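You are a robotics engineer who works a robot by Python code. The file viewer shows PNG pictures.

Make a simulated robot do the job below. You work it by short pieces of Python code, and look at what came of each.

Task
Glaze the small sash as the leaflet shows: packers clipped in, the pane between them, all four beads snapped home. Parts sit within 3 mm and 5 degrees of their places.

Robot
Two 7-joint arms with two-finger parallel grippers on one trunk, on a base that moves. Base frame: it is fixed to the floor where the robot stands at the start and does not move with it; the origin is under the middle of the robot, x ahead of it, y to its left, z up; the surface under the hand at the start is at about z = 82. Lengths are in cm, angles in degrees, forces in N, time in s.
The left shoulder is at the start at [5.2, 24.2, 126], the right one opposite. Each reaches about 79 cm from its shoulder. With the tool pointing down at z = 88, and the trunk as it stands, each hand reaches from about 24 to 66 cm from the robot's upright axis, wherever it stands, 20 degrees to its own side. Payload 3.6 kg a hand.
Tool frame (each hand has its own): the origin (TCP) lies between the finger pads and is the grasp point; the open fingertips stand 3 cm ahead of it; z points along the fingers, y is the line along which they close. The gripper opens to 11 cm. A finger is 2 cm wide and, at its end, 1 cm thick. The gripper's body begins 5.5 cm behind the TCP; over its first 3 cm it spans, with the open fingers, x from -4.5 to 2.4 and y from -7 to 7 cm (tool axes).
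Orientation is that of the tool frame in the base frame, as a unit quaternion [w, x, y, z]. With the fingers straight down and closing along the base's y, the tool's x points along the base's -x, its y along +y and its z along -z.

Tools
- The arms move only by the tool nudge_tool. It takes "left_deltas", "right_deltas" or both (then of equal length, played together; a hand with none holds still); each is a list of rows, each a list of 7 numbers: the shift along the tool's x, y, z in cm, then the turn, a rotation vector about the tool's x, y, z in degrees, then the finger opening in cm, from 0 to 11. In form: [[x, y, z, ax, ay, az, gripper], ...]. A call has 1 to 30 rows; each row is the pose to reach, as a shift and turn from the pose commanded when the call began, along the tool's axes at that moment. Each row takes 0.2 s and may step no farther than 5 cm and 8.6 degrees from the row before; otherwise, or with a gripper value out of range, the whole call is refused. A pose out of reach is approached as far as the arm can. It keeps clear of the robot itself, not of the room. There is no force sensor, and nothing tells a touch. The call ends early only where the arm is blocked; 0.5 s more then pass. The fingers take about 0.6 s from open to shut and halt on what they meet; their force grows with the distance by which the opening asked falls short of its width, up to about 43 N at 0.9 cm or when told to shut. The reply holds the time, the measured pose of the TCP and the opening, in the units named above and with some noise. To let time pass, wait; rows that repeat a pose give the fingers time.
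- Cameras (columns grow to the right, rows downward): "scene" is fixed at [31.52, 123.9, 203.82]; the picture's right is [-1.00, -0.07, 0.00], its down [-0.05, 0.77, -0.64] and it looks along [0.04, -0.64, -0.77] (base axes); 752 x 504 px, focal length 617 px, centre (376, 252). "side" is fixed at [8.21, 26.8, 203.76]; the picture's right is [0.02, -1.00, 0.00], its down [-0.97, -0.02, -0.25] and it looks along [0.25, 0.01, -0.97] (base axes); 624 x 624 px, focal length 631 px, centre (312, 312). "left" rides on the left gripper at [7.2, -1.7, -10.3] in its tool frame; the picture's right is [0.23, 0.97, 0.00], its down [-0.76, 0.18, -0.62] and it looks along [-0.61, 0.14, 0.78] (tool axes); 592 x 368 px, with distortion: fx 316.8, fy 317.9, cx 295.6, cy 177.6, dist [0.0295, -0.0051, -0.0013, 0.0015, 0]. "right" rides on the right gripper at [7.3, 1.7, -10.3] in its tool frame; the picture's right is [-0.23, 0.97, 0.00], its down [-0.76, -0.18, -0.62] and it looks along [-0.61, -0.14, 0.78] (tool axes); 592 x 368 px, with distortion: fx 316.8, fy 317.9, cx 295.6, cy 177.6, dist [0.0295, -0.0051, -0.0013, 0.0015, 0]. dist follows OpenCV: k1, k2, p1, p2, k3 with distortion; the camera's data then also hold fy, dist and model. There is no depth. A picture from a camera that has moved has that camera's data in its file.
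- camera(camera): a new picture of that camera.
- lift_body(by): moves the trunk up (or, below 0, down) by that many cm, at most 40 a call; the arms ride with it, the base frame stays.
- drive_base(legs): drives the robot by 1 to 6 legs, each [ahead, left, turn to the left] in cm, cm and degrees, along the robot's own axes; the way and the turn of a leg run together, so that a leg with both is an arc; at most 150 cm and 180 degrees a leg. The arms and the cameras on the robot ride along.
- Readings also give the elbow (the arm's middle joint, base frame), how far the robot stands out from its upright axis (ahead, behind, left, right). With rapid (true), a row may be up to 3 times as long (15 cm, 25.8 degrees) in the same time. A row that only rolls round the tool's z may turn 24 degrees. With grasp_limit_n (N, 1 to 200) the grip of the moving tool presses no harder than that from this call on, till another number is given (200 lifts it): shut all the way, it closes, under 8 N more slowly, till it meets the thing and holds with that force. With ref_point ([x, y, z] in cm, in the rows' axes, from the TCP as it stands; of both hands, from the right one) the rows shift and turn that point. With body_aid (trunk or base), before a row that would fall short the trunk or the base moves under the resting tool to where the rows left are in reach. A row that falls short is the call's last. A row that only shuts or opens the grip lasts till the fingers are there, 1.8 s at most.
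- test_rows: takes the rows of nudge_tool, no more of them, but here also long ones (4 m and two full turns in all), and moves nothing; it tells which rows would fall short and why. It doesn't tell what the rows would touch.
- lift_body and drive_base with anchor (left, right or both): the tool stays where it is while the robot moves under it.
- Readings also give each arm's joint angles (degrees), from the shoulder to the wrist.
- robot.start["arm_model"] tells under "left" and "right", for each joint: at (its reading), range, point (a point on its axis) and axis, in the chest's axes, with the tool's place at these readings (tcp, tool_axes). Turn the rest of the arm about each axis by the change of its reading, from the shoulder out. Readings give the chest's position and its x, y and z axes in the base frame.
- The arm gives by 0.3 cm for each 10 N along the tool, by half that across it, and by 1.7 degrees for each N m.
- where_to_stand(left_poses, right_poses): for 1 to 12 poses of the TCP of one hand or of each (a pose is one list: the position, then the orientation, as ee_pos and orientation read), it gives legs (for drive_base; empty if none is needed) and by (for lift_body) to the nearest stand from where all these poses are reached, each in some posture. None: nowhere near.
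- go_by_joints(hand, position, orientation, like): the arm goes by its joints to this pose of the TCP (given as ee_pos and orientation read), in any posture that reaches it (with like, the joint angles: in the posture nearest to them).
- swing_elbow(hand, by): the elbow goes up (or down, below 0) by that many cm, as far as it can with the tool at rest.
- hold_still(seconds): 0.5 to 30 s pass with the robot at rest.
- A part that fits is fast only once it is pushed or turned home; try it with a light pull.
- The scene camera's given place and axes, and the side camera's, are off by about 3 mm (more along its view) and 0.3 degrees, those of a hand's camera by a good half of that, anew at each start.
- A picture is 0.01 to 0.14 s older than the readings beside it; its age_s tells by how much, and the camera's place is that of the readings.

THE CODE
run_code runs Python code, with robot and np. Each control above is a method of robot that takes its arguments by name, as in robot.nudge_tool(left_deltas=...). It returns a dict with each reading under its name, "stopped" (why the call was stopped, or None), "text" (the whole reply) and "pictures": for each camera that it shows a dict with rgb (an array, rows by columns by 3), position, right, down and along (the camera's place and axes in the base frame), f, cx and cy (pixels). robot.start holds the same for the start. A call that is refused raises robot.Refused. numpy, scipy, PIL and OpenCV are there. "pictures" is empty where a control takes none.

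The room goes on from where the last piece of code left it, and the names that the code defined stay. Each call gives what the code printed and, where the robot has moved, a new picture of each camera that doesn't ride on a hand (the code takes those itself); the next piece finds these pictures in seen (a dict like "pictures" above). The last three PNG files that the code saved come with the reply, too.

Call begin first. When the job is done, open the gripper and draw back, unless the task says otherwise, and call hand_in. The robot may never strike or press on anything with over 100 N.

Request:
begin()

```text
The code runs in /workdir/runs/start0.
time_s: 0.0
left_ee_pos: [35.03, 36.58, 120.18]
left_orientation: [0.0, 0.0, 1.0, 0.0]
left_width: 11.01
left_joint angles: [98.7, 76.8, -67.2, 120.6, 163.7, -146.4, 105.8]
left_elbow: [14.56, 53.9, 127.76]
right_ee_pos: [34.87, 1.13, 118.59]
right_orientation: [0.0, 0.0, 1.0, 0.001]
right_width: 11.01
right_joint angles: [124.5, 11.5, -98.0, 106.4, 146.8, -96.9, 120.1]
right_elbow: [32.74, -27.55, 140.79]
trunk travel left (down, up): [-37.5, 38.8]
robot x, y, heading: [-0.53, 0.0, 0.2]
stands out: [41.2, 28.5, 60.9, 33.1]
chest position: [3.34, -0.01, 126.05]
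chest axes: [[0.996, 0.0, -0.0893], [0.0, 1.0, -0.0002], [0.0893, 0.0002, 0.996]]
at 0 s; pictures: scene, side
```

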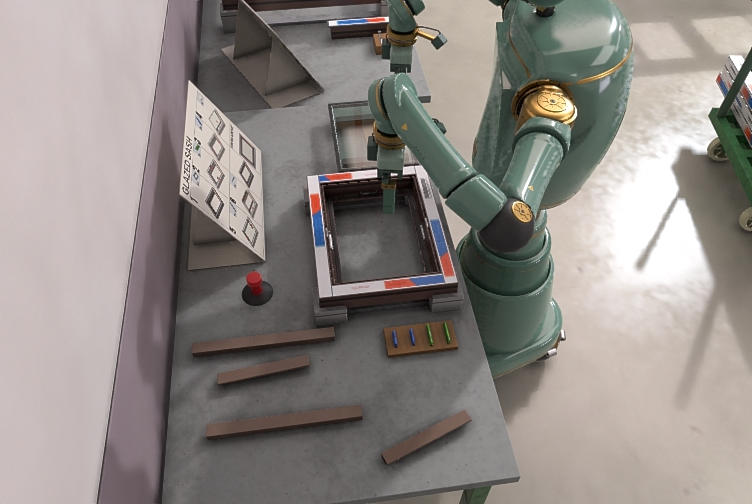

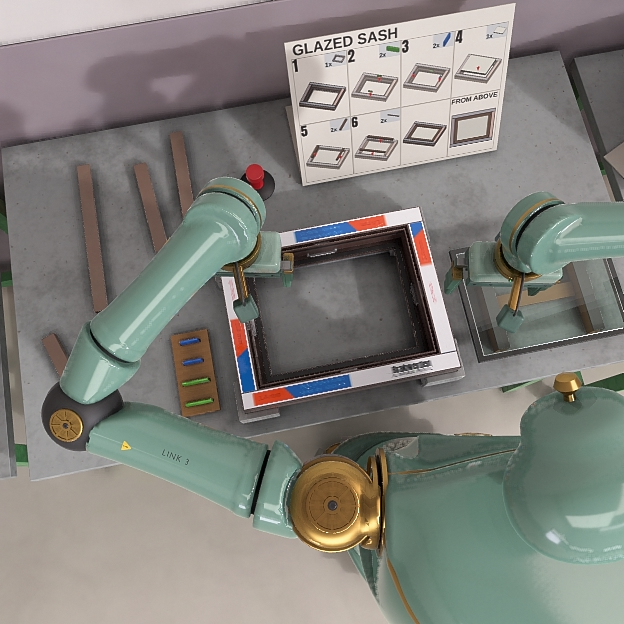

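```python
import numpy as np, cv2
from PIL import Image
print(robot.start.keys())
print(robot.start['arm_model'])
def save(img,name,scale=1,crop=None):
    a=img
    if crop is not None:
        x0,y0,x1,y1=crop; a=a[y0:y1,x0:x1]
    im=Image.fromarray(a)
    if scale!=1: im=im.resize((int(im.width*scale),int(im.height*scale)),Image.LANCZOS)
    im.save(name)
P=robot.start['pictures']
for k,v in P.items(): print(k,{a:b for a,b in v.items() if a!='rgb'})
save(P['side']['rgb'],'leaf.png',5,(275,0,525,195))
l=robot.camera(camera='left'); r=robot.camera(camera='right')
print(l['text'])
print({a:b for a,b in l['pictures']['left'].items() if a!='rgb'})
save(l['pictures']['left']['rgb'],'l.png',2)
save(r['pictures']['right']['rgb'],'r.png',2)
```

```text
dict_keys(['stopped', 'text', 'time_s', 'left_ee_pos', 'left_orientation', 'left_width', 'left_joint angles', 'left_elbow', 'right_ee_pos', 'right_orientation', 'right_width', 'right_joint angles', 'right_elbow', 'trunk travel left (down, up)', 'robot x, y, heading', 'stands out', 'chest position', 'chest axes', 'pictures', 'arm_model'])
{'left': {'at': [98.74, 76.81, -67.25, 120.58, 163.73, -146.38, 105.75], 'range': [[-66.0, 170.0], [-23.0, 147.0], [-147.0, 147.0], [2.0, 144.0], [-164.0, 164.0], [-164.0, 164.0], [-172.0, 172.0]], 'point': [[1.95, 17.34, 0.03], [1.94, 24.15, 0.03], [4.06, 33.26, 0.35], [11.4, 53.91, 2.63], [18.71, 49.81, 7.44], [30.43, 36.56, 15.84], [30.92, 36.56, 10.36]], 'axis': [[0.0, -1.0, -0.0002], [-0.1523, -0.0002, 0.9883], [-0.2255, -0.9736, -0.0349], [0.5126, -0.0881, -0.8541], [-0.5985, 0.6766, -0.429], [-0.8748, 0.2343, 0.4241], [-0.089, -0.0003, 0.996]], 'slides': [False, False, False, False, False, False, False], 'tcp': [32.12, 36.56, -3.08], 'tool_axes': [[-0.996, -0.0008, -0.089], [-0.0008, 1.0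, 0.0003], [0.089, 0.0003, -0.996]]}, 'right': {'at': [124.54, 11.48, -98.03, 106.43, 146.81, -96.88, 120.05], 'range': [[-66.0, 170.0], [-23.0, 147.0], [-147.0, 147.0], [2.0, 144.0], [-164.0, 164.0], [-164.0, 164.0], [-172.0, 172.0]], 'point': [[1.95, -17.39, 0.02], [1.95, -24.19, 0.02], [9.5, -26.06, 5.22], [27.83, -27.58, 17.35], [30.32, -18.24, 17.43], [30.38, 1.1, 14.29], [30.88, 1.1, 8.81]], 'axis': [[0.0, -1.0, -0.0002], [0.5673, 0.0002, -0.8235], [0.807, -0.1991, 0.5559], [-0.5389, 0.1368, 0.8312], [0.0034, 0.9871, -0.1602], [0.7915, 0.4342, -0.4301], [0.0905, 0.0004, -0.9959]], 'slides': [False, False, False, False, False, False, False], 'tcp': [32.1, 1.1, -4.63], 'tool_axes': [[-0.9959, -0.0004, -0.0905], [-0.0004, 1.0, 0.0004], [0.0905, 0.0004, -0.9959]]}}
scene {'position': array([ 31.52, 123.9 , 203.82]), 'right': array([-0.9975, -0.07  ,  0.    ]), 'down': array([-0.0539,  0.7681, -0.6381]), 'along': array([ 0.0447, -0.6365, -0.77  ]), 'f': 617.3, 'cx': 376.0, 'cy': 252.0, 'age_s': 0.026}
right {'position': array([ 27.71,   2.73, 128.86]), 'right': array([ 2.253e-01,  9.743e-01, -3.000e-04]), 'down': array([ 0.7617, -0.176 ,  0.6237]), 'along': array([ 0.6076, -0.1407, -0.7817]), 'f': 316.8, 'cx': 295.6, 'cy': 177.6, 'fy': 317.9, 'dist': array([ 0.0295, -0.0051, -0.0013,  0.0015,  0.    ]), 'model': 'radial', 'age_s': 0.045}
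left {'position': array([ 27.73,  34.92, 130.53]), 'right': array([-0.2279,  0.9737, -0.0011]), 'down': array([0.7612, 0.1789, 0.6233]), 'along': array([ 0.6071,  0.1412, -0.782 ]), 'f': 316.8, 'cx': 295.6, 'cy': 177.6, 'fy': 317.9, 'dist': array([ 0.0295, -0.0051, -0.0013,  0.0015,  0.    ]), 'model': 'radial', 'age_s': 0.031}
side {'position': array([  8.21,  26.8 , 203.76]), 'right': array([ 0.0212, -0.9998,  0.    ]), 'down': array([-0.9688, -0.0206, -0.247 ]), 'along': array([ 0.2469,  0.0052, -0.969 ]), 'f': 631.4, 'cx': 312.0, 'cy': 312.0, 'age_s': 0.035}
taken
{'position': array([ 27.73,  34.92, 130.53]), 'right': array([-0.2279,  0.9737, -0.0011]), 'down': array([0.7612, 0.1789, 0.6233]), 'along': array([ 0.6071,  0.1412, -0.782 ]), 'f': 316.8, 'cx': 295.6, 'cy': 177.6, 'fy': 317.9, 'dist': array([ 0.0295, -0.0051, -0.0013,  0.0015,  0.    ]), 'model': 'radial', 'age_s': 0.031}
at 0 s; pictures: leaf.png, l.png, r.png
```

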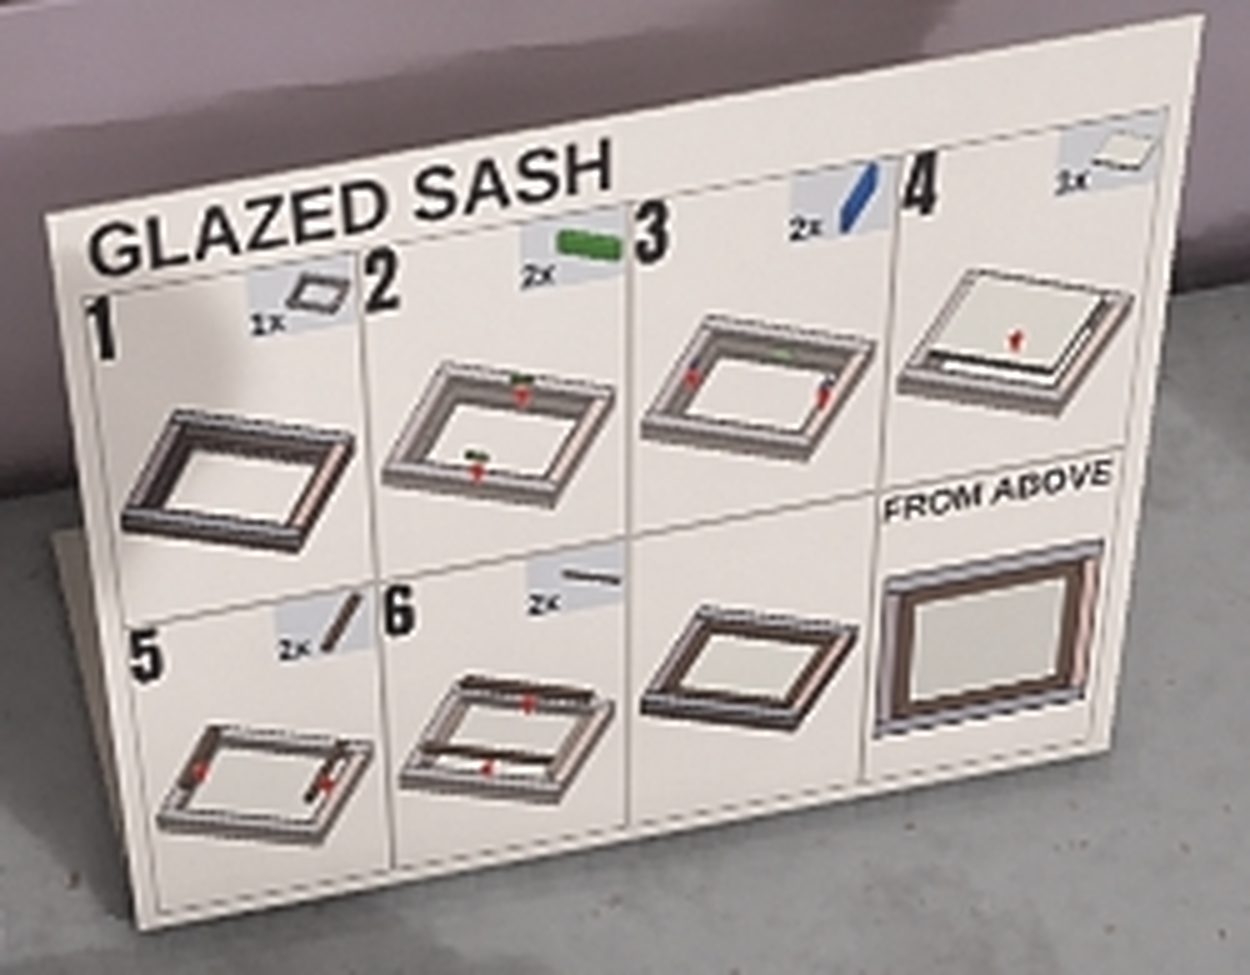

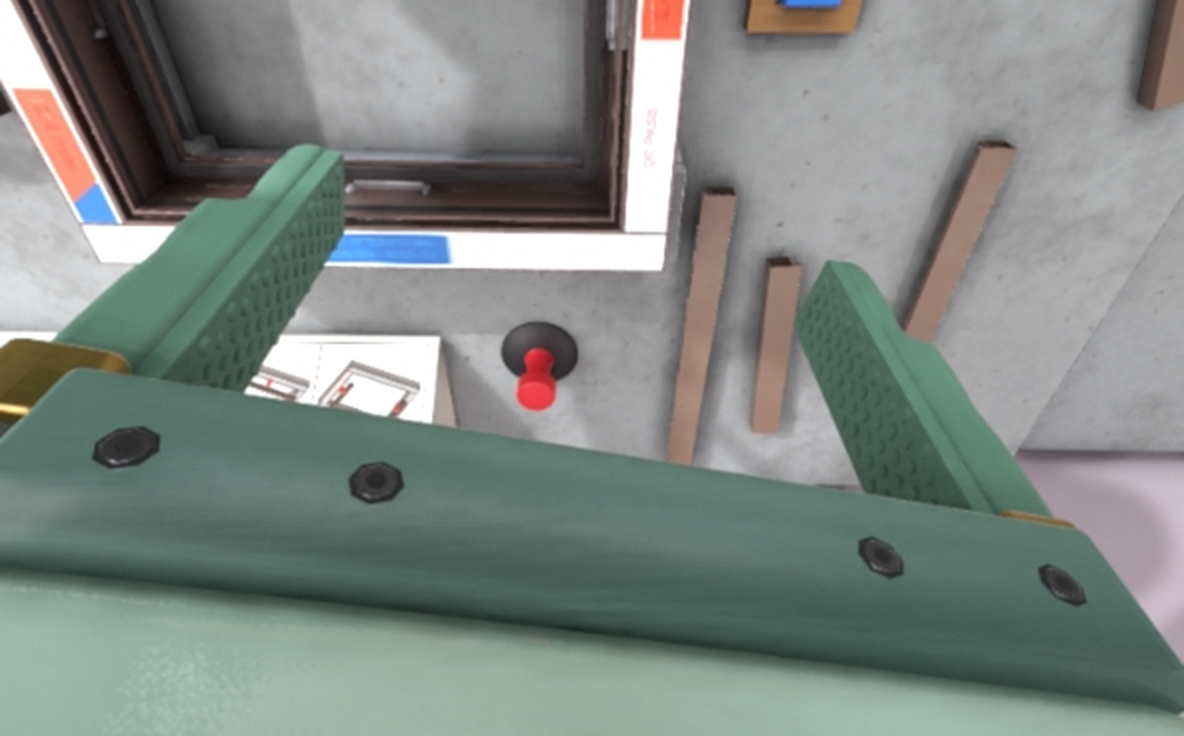

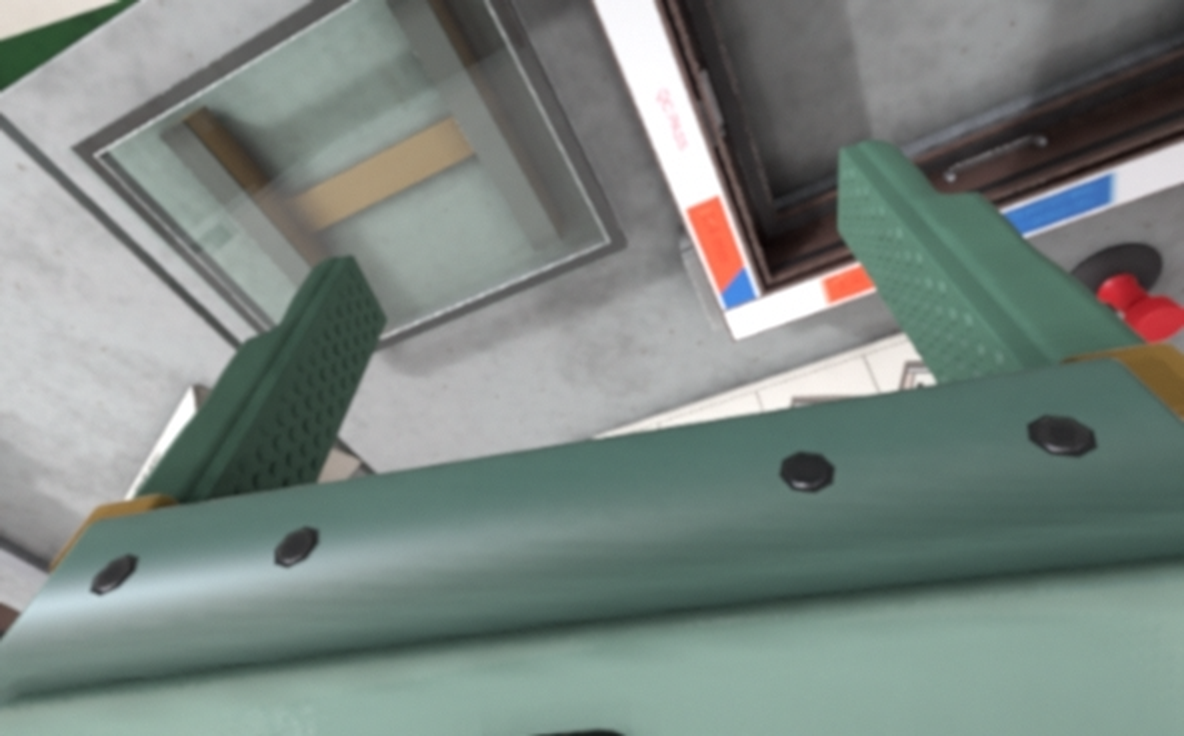

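```python
import time
from scipy.spatial.transform import Rotation as Rot, Slerp
from scipy.optimize import least_squares
np.set_printoptions(precision=2,suppress=True,linewidth=150)
def camR(c):
    R=np.array([c['right'],c['down'],c['along']],float)
    U,S,Vt=np.linalg.svd(R); return U@Vt
def Kof(c): return np.array([[c['f'],0,c['cx']],[0,c.get('fy',c['f']),c['cy']],[0,0,1.]])
def proj(c,X):
    X=np.atleast_2d(np.array(X,float)); R=camR(c)
    Y=(X-c['position'])@R.T
    x=Y[:,0]/Y[:,2]; y=Y[:,1]/Y[:,2]
    if 'dist' in c:
        k1,k2,p1,p2,k3=c['dist']; r2=x*x+y*y; rad=1+k1*r2+k2*r2*r2+k3*r2**3
        x,y=x*rad+2*p1*x*y+p2*(r2+2*x*x), y*rad+p1*(r2+2*y*y)+2*p2*x*y
    return np.c_[c['f']*x+c['cx'],c.get('fy',c['f'])*y+c['cy']]
def ray(c,uv):
    uv=np.array(uv,float).reshape(-1,1,2)
    n=cv2.undistortPoints(uv,Kof(c),np.array(c.get('dist',np.zeros(5)),float)).reshape(-1,2)
    d=np.c_[n,np.ones(len(n))]@camR(c)
    return d/np.linalg.norm(d,axis=1,keepdims=True)
def onz(c,uv,z):
    d=ray(c,uv); t=(z-c['position'][2])/d[:,2]
    r=c['position']+d*t[:,None]
    return r[0] if len(r)==1 else r
def tri(obs):
    A=np.zeros((3,3));b=np.zeros(3)
    for c,uv in obs:
        d=ray(c,uv)[0]; M=np.eye(3)-np.outer(d,d); A+=M; b+=M@c['position']
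    X=np.linalg.solve(A,b)
    return X,[float(np.round(np.linalg.norm(proj(c,X)[0]-np.array(uv)),1)) for c,uv in obs]
S0=P['scene']; D0=P['side']
pts={'leafTL':((190,81),(514,3)),'leafTR':((180,198),(285,43)),'leafBL':((265,262),(303,185)),'leafBR':((259,127),(497,150)),
'cup':((254,277),(255,171)),'sash_farleft':((319,298),(222,240)),'sash_farright':((307,176),(420,207)),'sash_nearleft':((458,282),(245,409)),'sash_nearright':((422,164),(459,367)),
'tablenearleft':((520,481),(30,480))}
for k,(a,b) in pts.items(): print(k,tri([(S0,a),(D0,b)]))
save(S0['rgb'],'a.png',4,(170,90,480,480))
save(D0['rgb'],'b.png',4,(150,180,470,440))
```

```text
leafTL (array([ 88.37,  -6.75, 110.27]), [0.2, 0.3])
leafTR (array([ 80.44,  33.07, 108.77]), [0.8, 1.1])
leafBL (array([65.82, 29.88, 83.82]), [0.1, 0.1])
leafBR (array([71.39, -8.13, 93.87]), [7.6, 11.1])
cup (array([65.76, 39.26, 89.9 ]), [0.3, 0.3])
sash_farleft (array([50.19, 44.82, 91.21]), [1.8, 2.1])
sash_farright (array([57.72,  7.28, 92.29]), [0.2, 0.3])
sash_nearleft (array([18.87, 38.82, 91.82]), [0.0, 0.0])
sash_nearright (array([27.48,  0.91, 92.46]), [1.7, 2.6])
tablenearleft (array([ 6.05, 79.34, 81.77]), [1.3, 1.4])
at 0 s; pictures: a.png, b.png
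```

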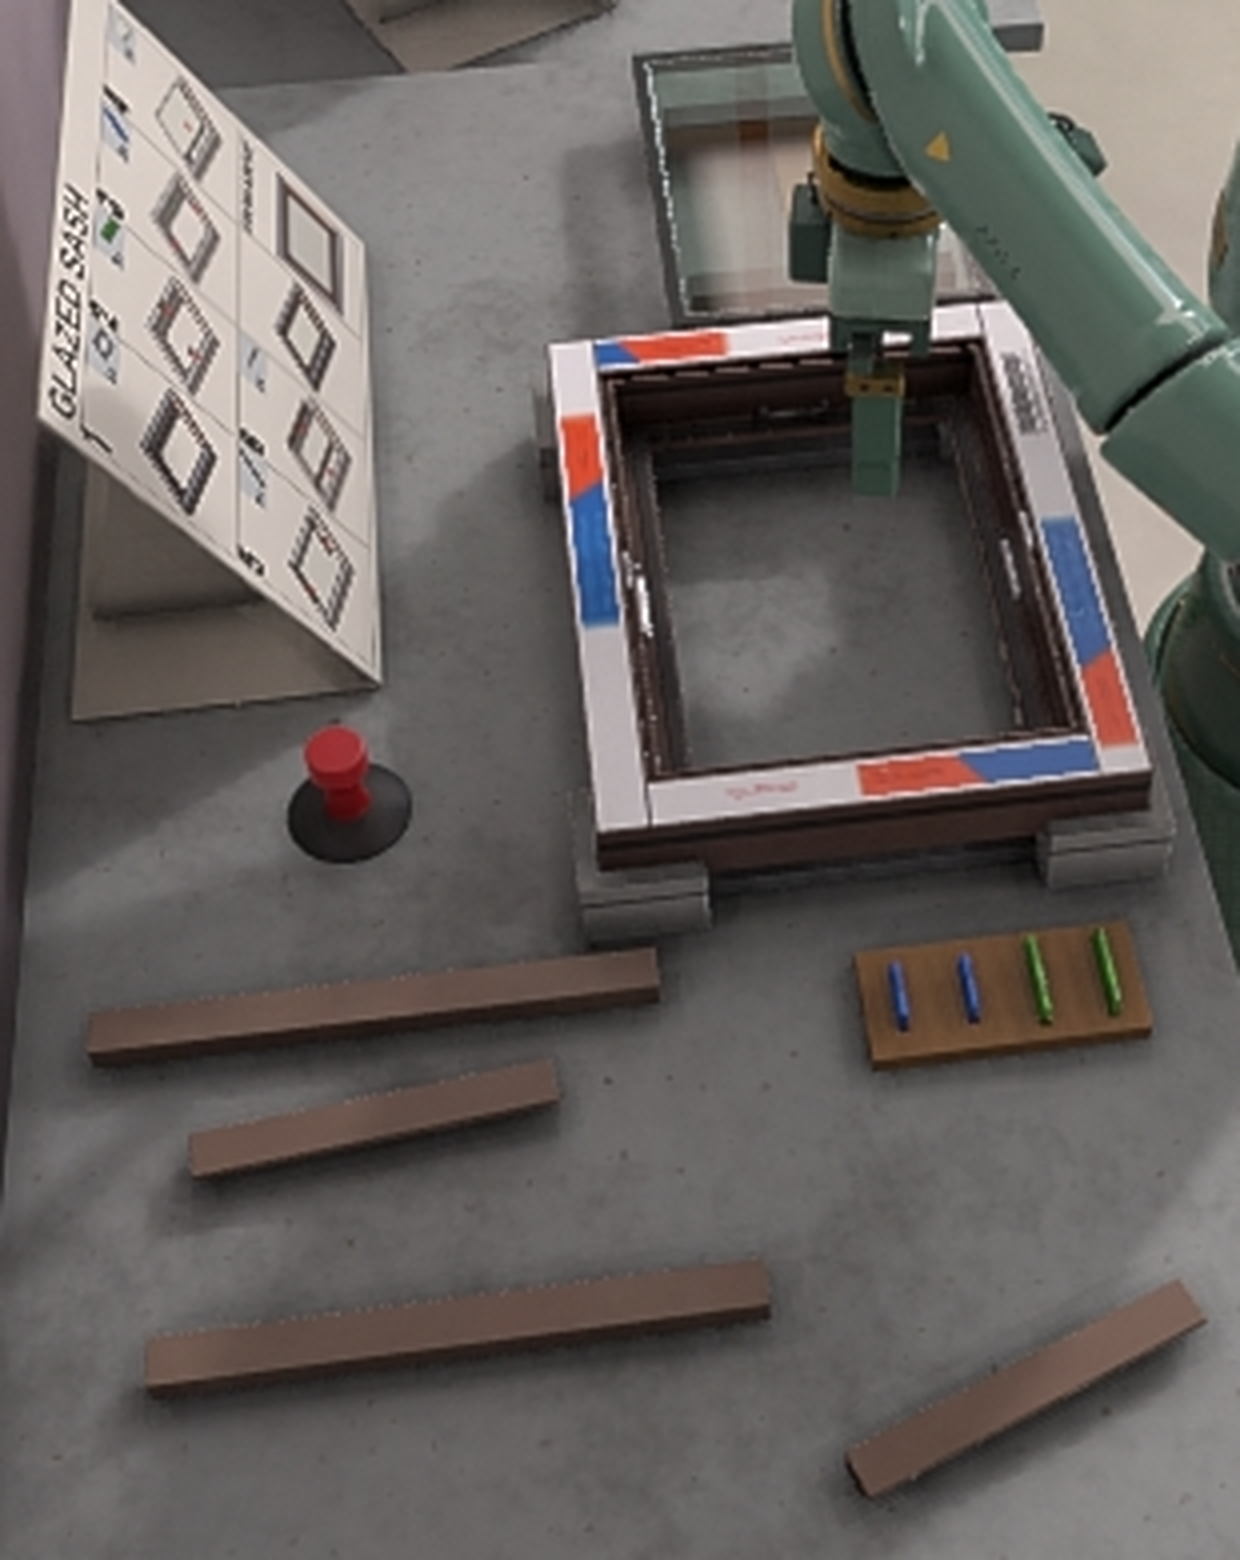

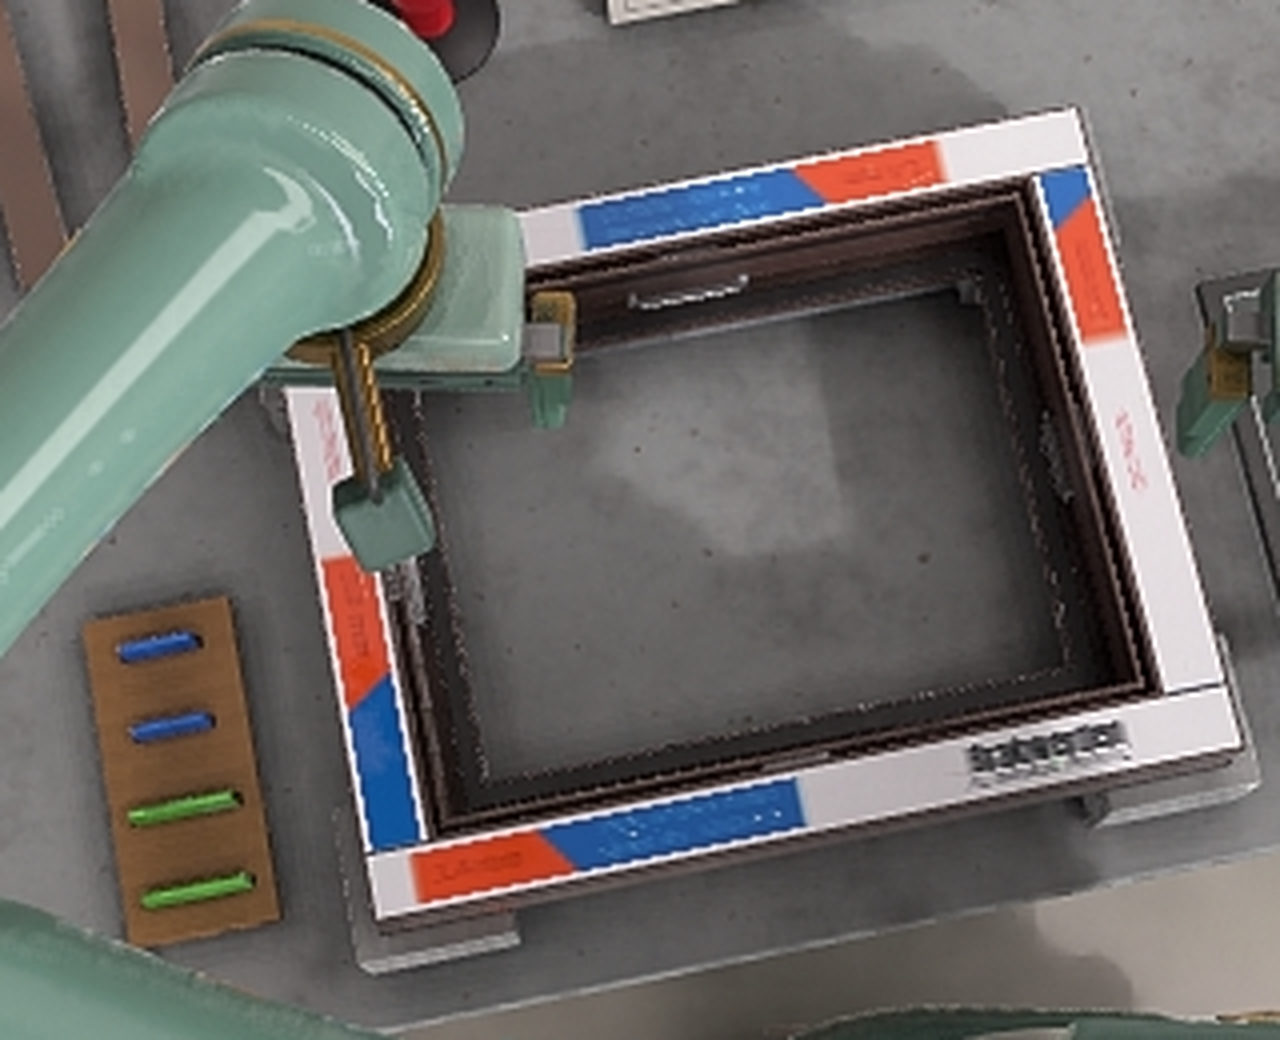

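```python
def q2R(q): return Rot.from_quat([q[1],q[2],q[3],q[0]]).as_matrix()
def R2q(R):
    x,y,z,w=Rot.from_matrix(R).as_quat(); return [float(w),float(x),float(y),float(z)]
ST={'last':robot.start}
CMD={h:[np.array(robot.start[h+'_ee_pos'],float),q2R(robot.start[h+'_orientation']),11.0] for h in('left','right')}
def meas(h,r=None):
    r=r or ST['last']; return np.array(r[h+'_ee_pos'],float),q2R(r[h+'_orientation'])
def resync(h):
    p,R=meas(h); CMD[h][0]=p; CMD[h][1]=R
CT={}
for h in('left','right'):
    p,R=meas(h); c=P[h]
    CT[h]=(R.T@(c['position']-p), camR(c)@R)  # cam pos in tool, rows = cam axes in tool
    print(h,CT[h])
def mkrows(h,wps,step=3.0,astep=6.0):
    # wps: list of (p,R,g) absolute; returns absolute interpolated list
    p0,R0,g0=CMD[h]; out=[]
    for p,R,g in wps:
        p=p0 if p is None else np.array(p,float); R=R0 if R is None else R; g=g0 if g is None else g
        rv=Rot.from_matrix(R0.T@R).as_rotvec()
        n=max(1,int(np.ceil(np.linalg.norm(p-p0)/step-1e-6)),int(np.ceil(np.degrees(np.linalg.norm(rv))/astep-1e-6)))
        for i in range(1,n+1):
            t=i/n; out.append((p0+(p-p0)*t,R0@Rot.from_rotvec(rv*t).as_matrix(),g))
        p0,R0,g0=p,R,g
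    return out
def rel(h,ab):
    p0,R0,_=CMD[h]
    return [[float(v) for v in np.r_[R0.T@(p-p0),np.degrees(Rot.from_matrix(R0.T@R).as_rotvec()),g]] for p,R,g in ab]
def rep(h):
    p,R=meas(h); r=ST['last']
    e=np.degrees(Rot.from_matrix(R@CMD[h][1].T).as_rotvec())
    print(h,'pos',p,'err',p-CMD[h][0],'rot err',e,'w',r[h+'_width'],'j',r[h+'_joint angles'],'stop',r['stopped'])
def path(h,wps,step=3.0,astep=6.0,quiet=False,**kw):
    ab=mkrows(h,wps,step,astep)
    for i in range(0,len(ab),30):
        ch=ab[i:i+30]
        r=robot.nudge_tool(**{h+'_deltas':rel(h,ch)},**kw); ST['last']=r
        CMD[h]=[ch[-1][0].copy(),ch[-1][1].copy(),ch[-1][2]]
        if r['stopped']:
            print('STOPPED',r['text']); rep(h); resync(h); raise RuntimeError('stopped')
    if not quiet: rep(h)
    return r
def move(h,p=None,R=None,g=None,**kw): return path(h,[(p,R,g)],**kw)
def test(h,wps):
    p0,R0,g0=CMD[h]; ab=[]
    for p,R,g in wps:
        p=p0 if p is None else np.array(p,float); R=R0 if R is None else R; g=g0 if g is None else g
        ab.append((p,R,g)); p0,R0,g0=p,R,g
    t=robot.test_rows(**{h+'_deltas':rel(h,ab)}); print(t['text']); return t
PICS={}
def snap(h,name=None):
    r=robot.camera(camera=h); c=r['pictures'][h]
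    c['tool']=meas(h) if h in CMD else None
    if name: PICS[name]=c
    return c
def Rz(a): return Rot.from_euler('z',a,degrees=True).as_matrix()
def Ry(a): return Rot.from_euler('y',a,degrees=True).as_matrix()
def Rx(a): return Rot.from_euler('x',a,degrees=True).as_matrix()
RD=np.diag([-1.,1,-1])
def Rdown(yaw=0,pitch=0,roll=0): return Rz(yaw)@Ry(-pitch)@Rx(roll)@RD   # pitch>0: fingers point forward
def lookpos(h,R,target,dist,uv=(296,100)):
    cp,cR=CT[h]
    d=np.array([(uv[0]-295.6)/316.8,(uv[1]-177.6)/317.9,1]); d/=np.linalg.norm(d)
    dw=R@(cR.T@d)
    return np.array(target,float)-dw*dist-R@cp
Rl=Rdown(0,35)
pl=lookpos('left',Rl,(76,20,98),36); print(pl)
test('left',[(pl,Rl,None)])
```

```text
left (array([  7.3 ,  -1.66, -10.35]), array([[ 0.23,  0.97,  0.  ],
       [-0.76,  0.18, -0.62],
       [-0.61,  0.14,  0.78]]))
right (array([  7.16,   1.62, -10.27]), array([[-0.23,  0.97,  0.  ],
       [-0.76, -0.17, -0.62],
       [-0.61, -0.14,  0.78]]))
[ 57.12  18.21 112.03]
every row is in reach
at 0 s; pictures: scene, side
```

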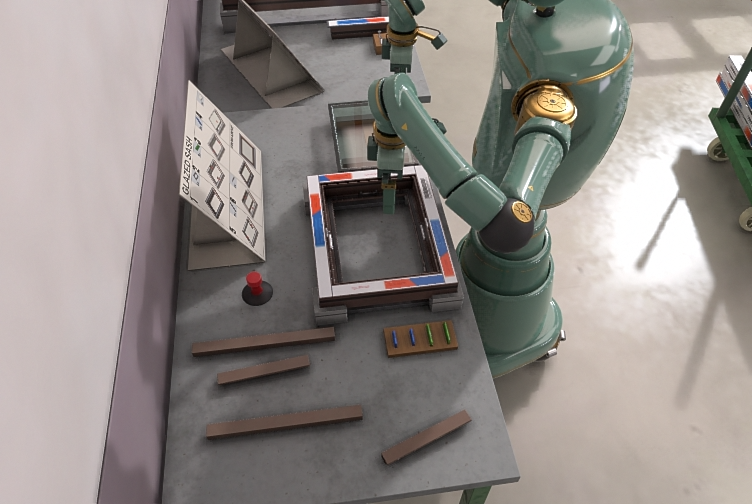

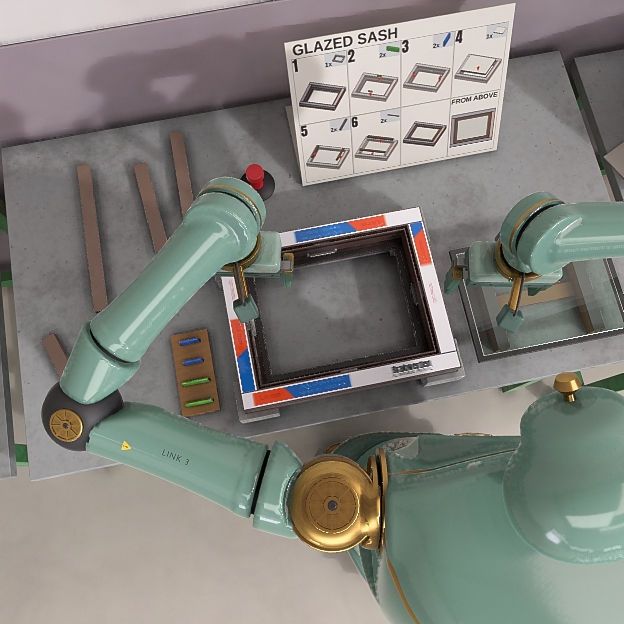

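```python
move('right',(35,-20,118.6),RD)
pl=lookpos('left',Rl,(76,20,99),28); print(pl)
move('left',pl,Rl)
c=snap('left','leaf1')
save(np.ascontiguousarray(c['rgb'][::-1,::-1]),'l.png',2.5)
```

```text
right pos [ 35.   -20.2  118.53] err [ 0.   -0.2  -0.07] rot err [ 0.23 -0.    0.11] w 11.01 j [127.4, 51.7, -102.4, 126.8, 148.2, -108.0, 107.2] stop None
[ 63.96  18.97 108.95]
left pos [ 64.02  18.98 109.18] err [0.06 0.01 0.23] rot err [0.07 0.09 0.14] w 11.01 j [73.5, 29.5, -58.2, 85.5, 74.6, -100.5, 75.8] stop None
at 5 s; pictures: scene, side, l.png
```

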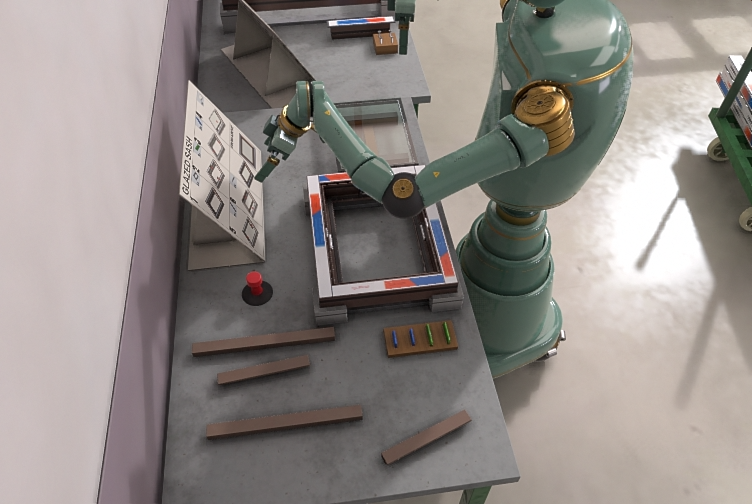

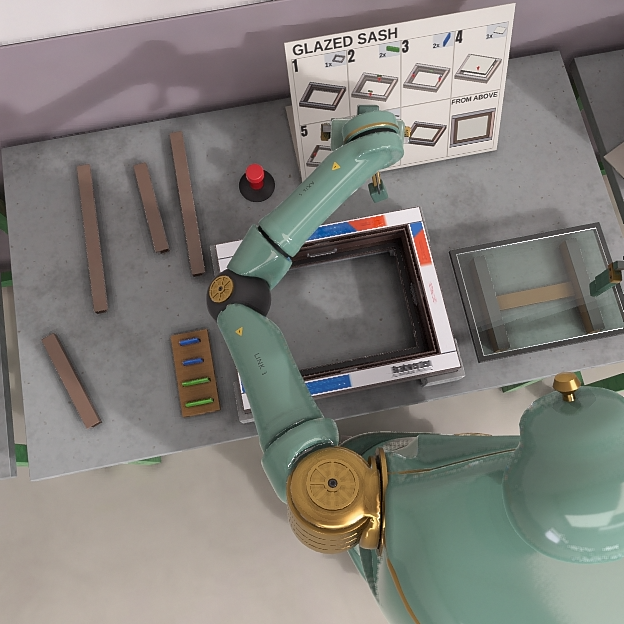

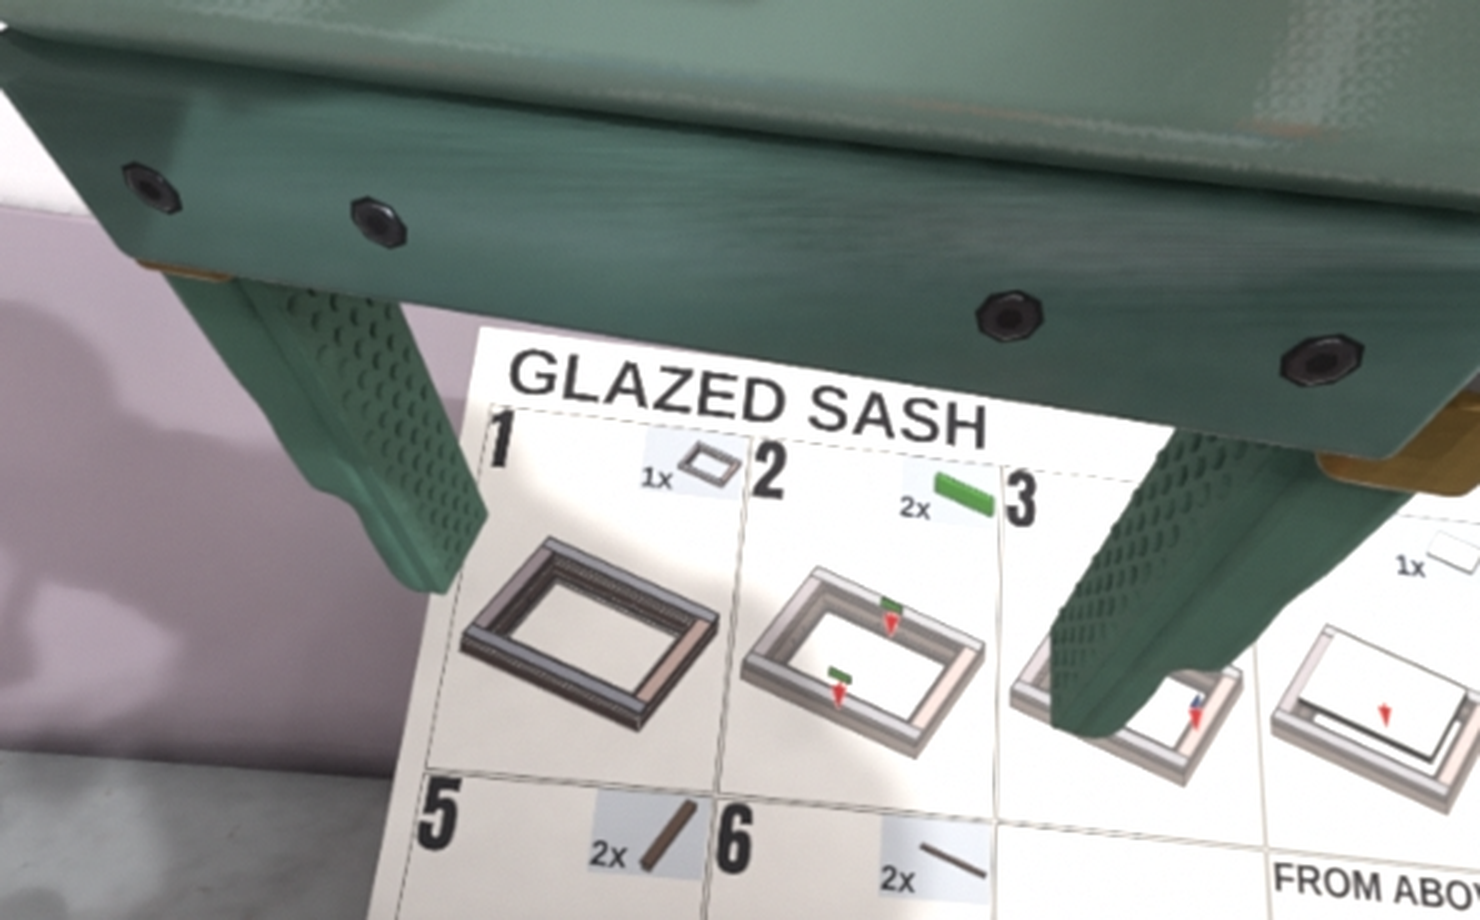

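```python
BL=np.array([65.82,29.88,83.82]); TL=np.array([80.44,33.07,108.77]); TR=np.array([88.37,-6.75,110.27])
lr=(TR-TL)/np.linalg.norm(TR-TL); lu=(TL-BL)/np.linalg.norm(TL-BL); ln=np.cross(lr,lu); print(ln)
def leafview(c,u0,u1,v0,v1,s=50):
    uu,vv=np.meshgrid(np.arange(u0,u1,1/s),np.arange(v1,v0,-1/s))
    X=BL+uu[...,None]*lr+vv[...,None]*lu
    m=proj(c,X.reshape(-1,3)).reshape(*uu.shape,2).astype(np.float32)
    return cv2.remap(c['rgb'],m[...,0],m[...,1],cv2.INTER_CUBIC)
outs=[]
for i,(u,v) in enumerate([(27,19),(11,7),(28,7)]):
    Rl=Rdown(0,25)
    pl=lookpos('left',Rl,BL+lr*u+lu*v,23,(290,85)); print(pl,(pl-BL)@ln)
    move('left',pl,Rl)
    c=snap('left','leaf%d'%(i+2))
    save(leafview(c,u-13,u+13,v-8,v+8),'l%d.png'%i)
```

```text
[-0.84 -0.15  0.51]
[ 74.85   5.57 110.46] 9.687028286112668
left pos [ 72.35   8.78 110.27] err [-2.5   3.21 -0.19] rot err [ 0.22 -2.54  0.05] w 11.01 j [93.2, -8.4, -66.0, 14.5, 78.4, -81.4, 46.7] stop None
[65.69 19.94 99.58] 9.68702828611266
left pos [63.47 23.47 99.08] err [-2.22  3.53 -0.5 ] rot err [ 0.11 -2.54  0.02] w 11.01 j [69.3, 33.6, -65.9, 77.3, 74.6, -86.0, 65.6] stop None
[ 69.01   3.28 100.21] 9.687028286112664
left pos [66.93  6.72 99.71] err [-2.08  3.44 -0.5 ] rot err [ 0.11 -2.43  0.02] w 11.01 j [76.2, 5.2, -69.8, 51.9, 69.7, -86.1, 70.6] stop None
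at 11 s; pictures: scene, side, l0.png, l1.png, l2.png
```

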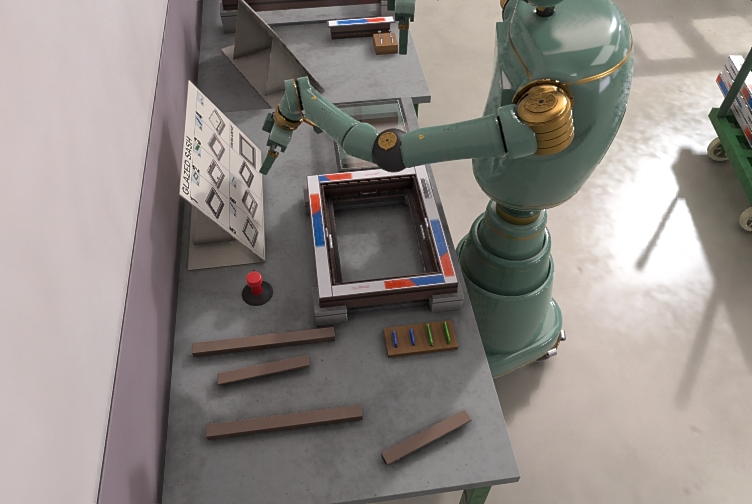

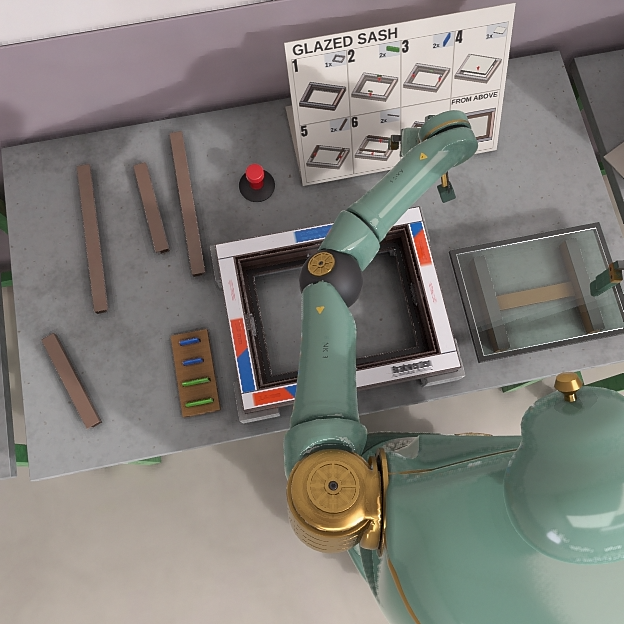

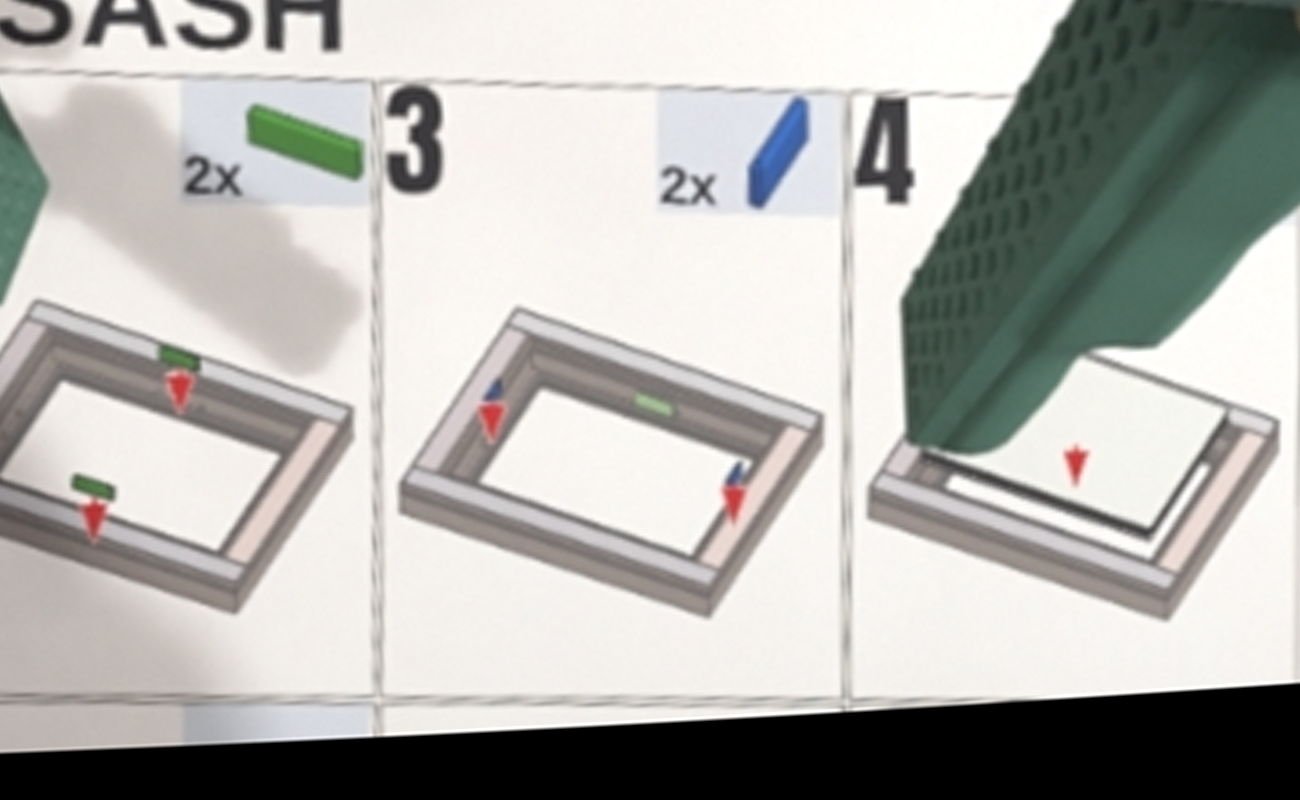

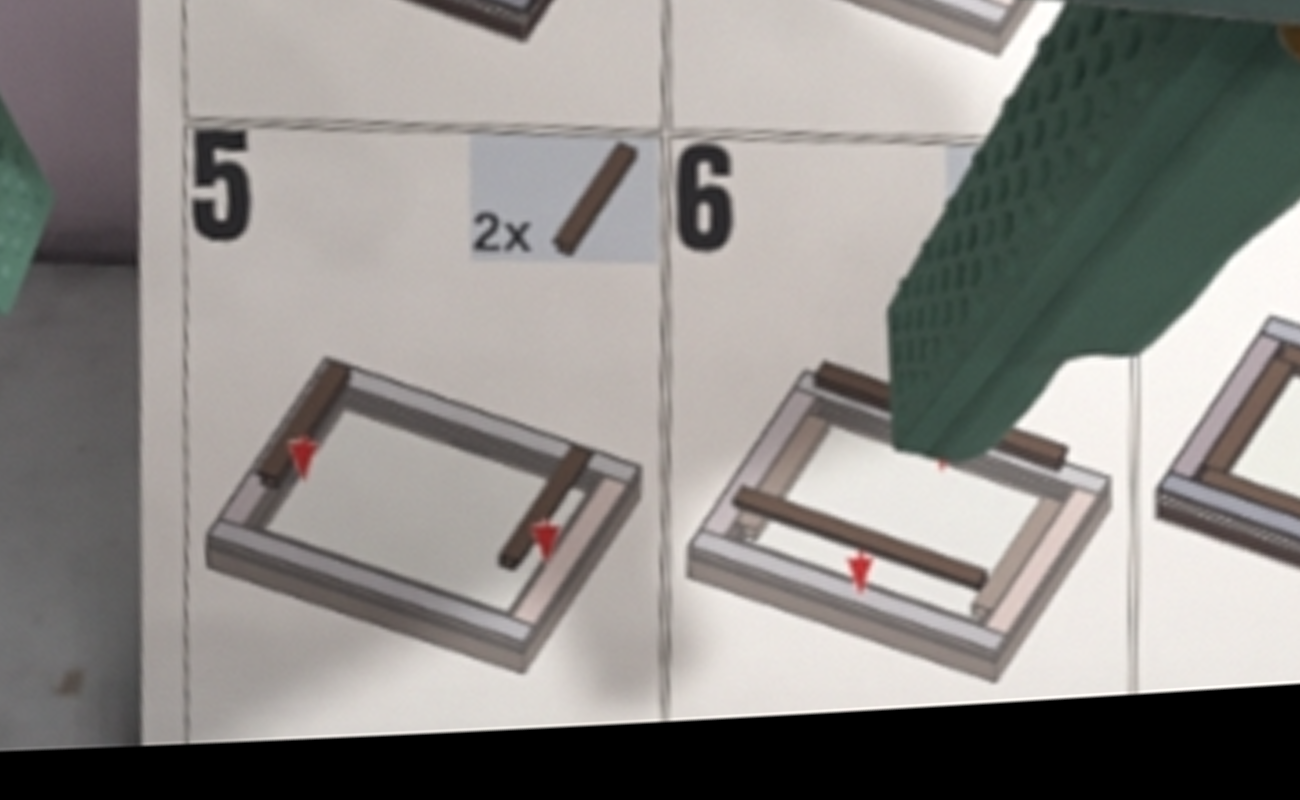

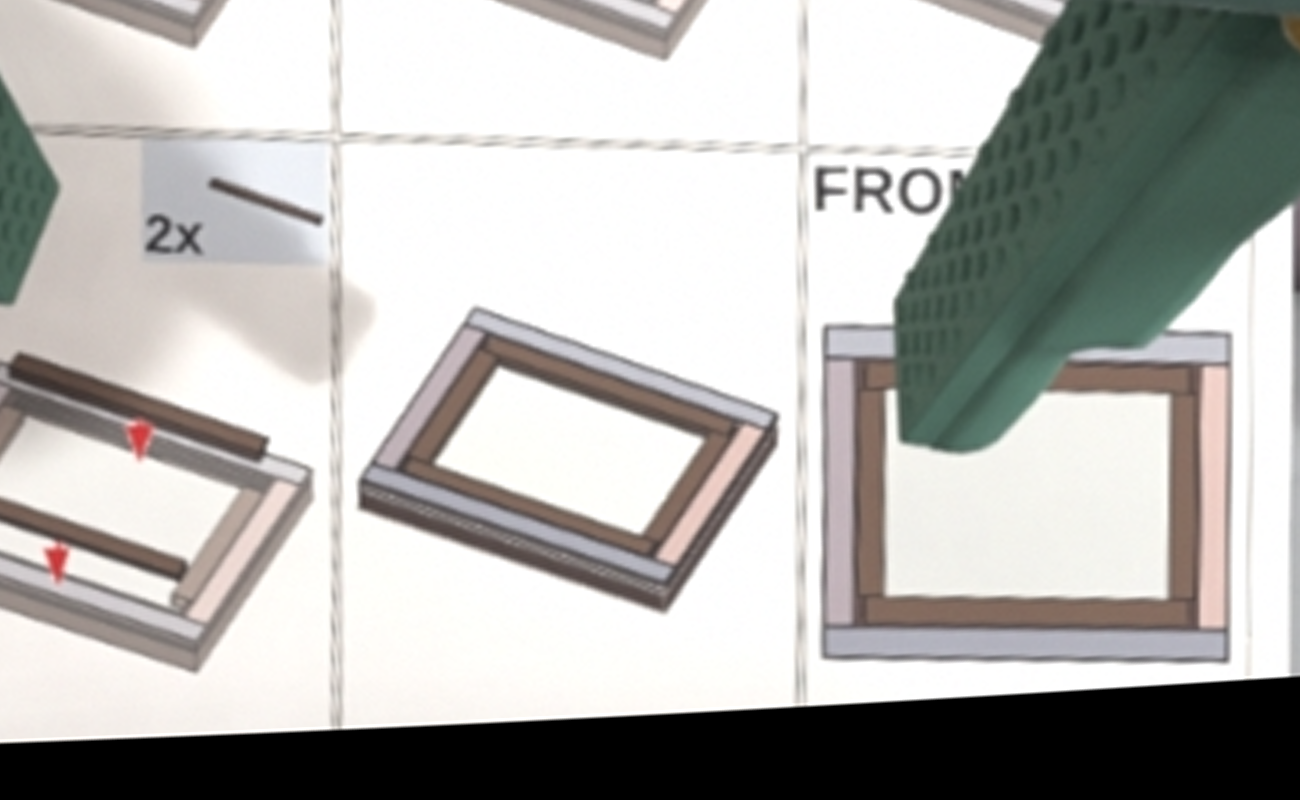

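```python
resync('left')
def path(h,wps,step=3.0,astep=6.0,quiet=False,tol=0.7,**kw):
    ab=mkrows(h,wps,step,astep)
    for i in range(0,len(ab),30):
        ch=ab[i:i+30]
        r=robot.nudge_tool(**{h+'_deltas':rel(h,ch)},**kw); ST['last']=r
        CMD[h]=[ch[-1][0].copy(),ch[-1][1].copy(),ch[-1][2]]
        p,R=meas(h)
        if r['stopped'] or np.linalg.norm(p-CMD[h][0])>tol or np.degrees(Rot.from_matrix(R@CMD[h][1].T).magnitude())>3*tol:
            print('PROBLEM',r['text']); rep(h); resync(h); raise RuntimeError('stopped')
    if not quiet: rep(h)
    return r
def settle(h,p=None,R=None,n=2,**kw):
    # close the loop in free air: make the measured pose equal the wanted one
    p=CMD[h][0].copy() if p is None else np.array(p,float); R=CMD[h][1].copy() if R is None else R
    for i in range(n):
        resync(h); path(h,[(p,R,None)],quiet=True,**kw)
    rep(h)
SY=11.3; SC=np.array([38.4,23.0,0])
def S(u,v,z): return SC+Rz(SY)@np.array([u,v,z],float)
def toS(X): return (np.array(X)-SC)@Rz(SY)
def flip(c): return np.ascontiguousarray(c['rgb'][::-1,::-1])
move('left',(58,15,108),Rdown(0,15))
R=Rdown(SY,0)
p=lookpos('left',R,S(12,0,88),24,(296,90)); print(p)
r=move('left',p,R); print(r['text'])
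c=snap('left','far1'); save(c['rgb'],'l0.png',2.5)
```

```text
left pos [ 58.02  14.91 108.02] err [ 0.02 -0.09  0.02] rot err [-0.1  -0.4  -0.13] w 11.01 j [81.0, 26.2, -67.1, 83.7, 102.0, -116.9, 90.0] stop None
[48.41 24.5  99.72]
left pos [48.52 24.63 99.51] err [ 0.11  0.13 -0.21] rot err [-0.1  -0.13 -0.05] w 11.01 j [71.5, 45.7, -70.6, 98.2, 112.3, -115.1, 98.5] stop None
time_s: 14.3
left_ee_pos: [48.52, 24.63, 99.51]
left_orientation: [0.001, -0.098, 0.995, -0.001]
left_width: 11.01
left_joint angles: [71.5, 45.7, -70.6, 98.2, 112.3, -115.1, 98.5]
left_elbow: [27.46, 44.81, 116.95]
right_ee_pos: [35.04, -20.18, 118.5]
right_orientation: [0.0, 0.0, 1.0, 0.001]
right_width: 11.01
right_joint angles: [127.4, 51.6, -102.5, 126.7, 148.2, -108.1, 107.3]
right_elbow: [23.94, -46.78, 136.85]
left joints allow a turn about the tool's z of: [290.0, -80.0]
trunk travel left (down, up): [-37.5, 38.8]
robot x, y, heading: [-0.53, 0.0, 0.2]
stands out: [53.7, 28.5, 52.0, 53.6]
chest position: [3.37, 0.05, 125.92]
chest axes: [[0.9959, 0.0, -0.09], [0.0, 1.0, 0.0003], [0.09, -0.0003, 0.9959]]
at 14 s; pictures: scene, side, l0.png
```

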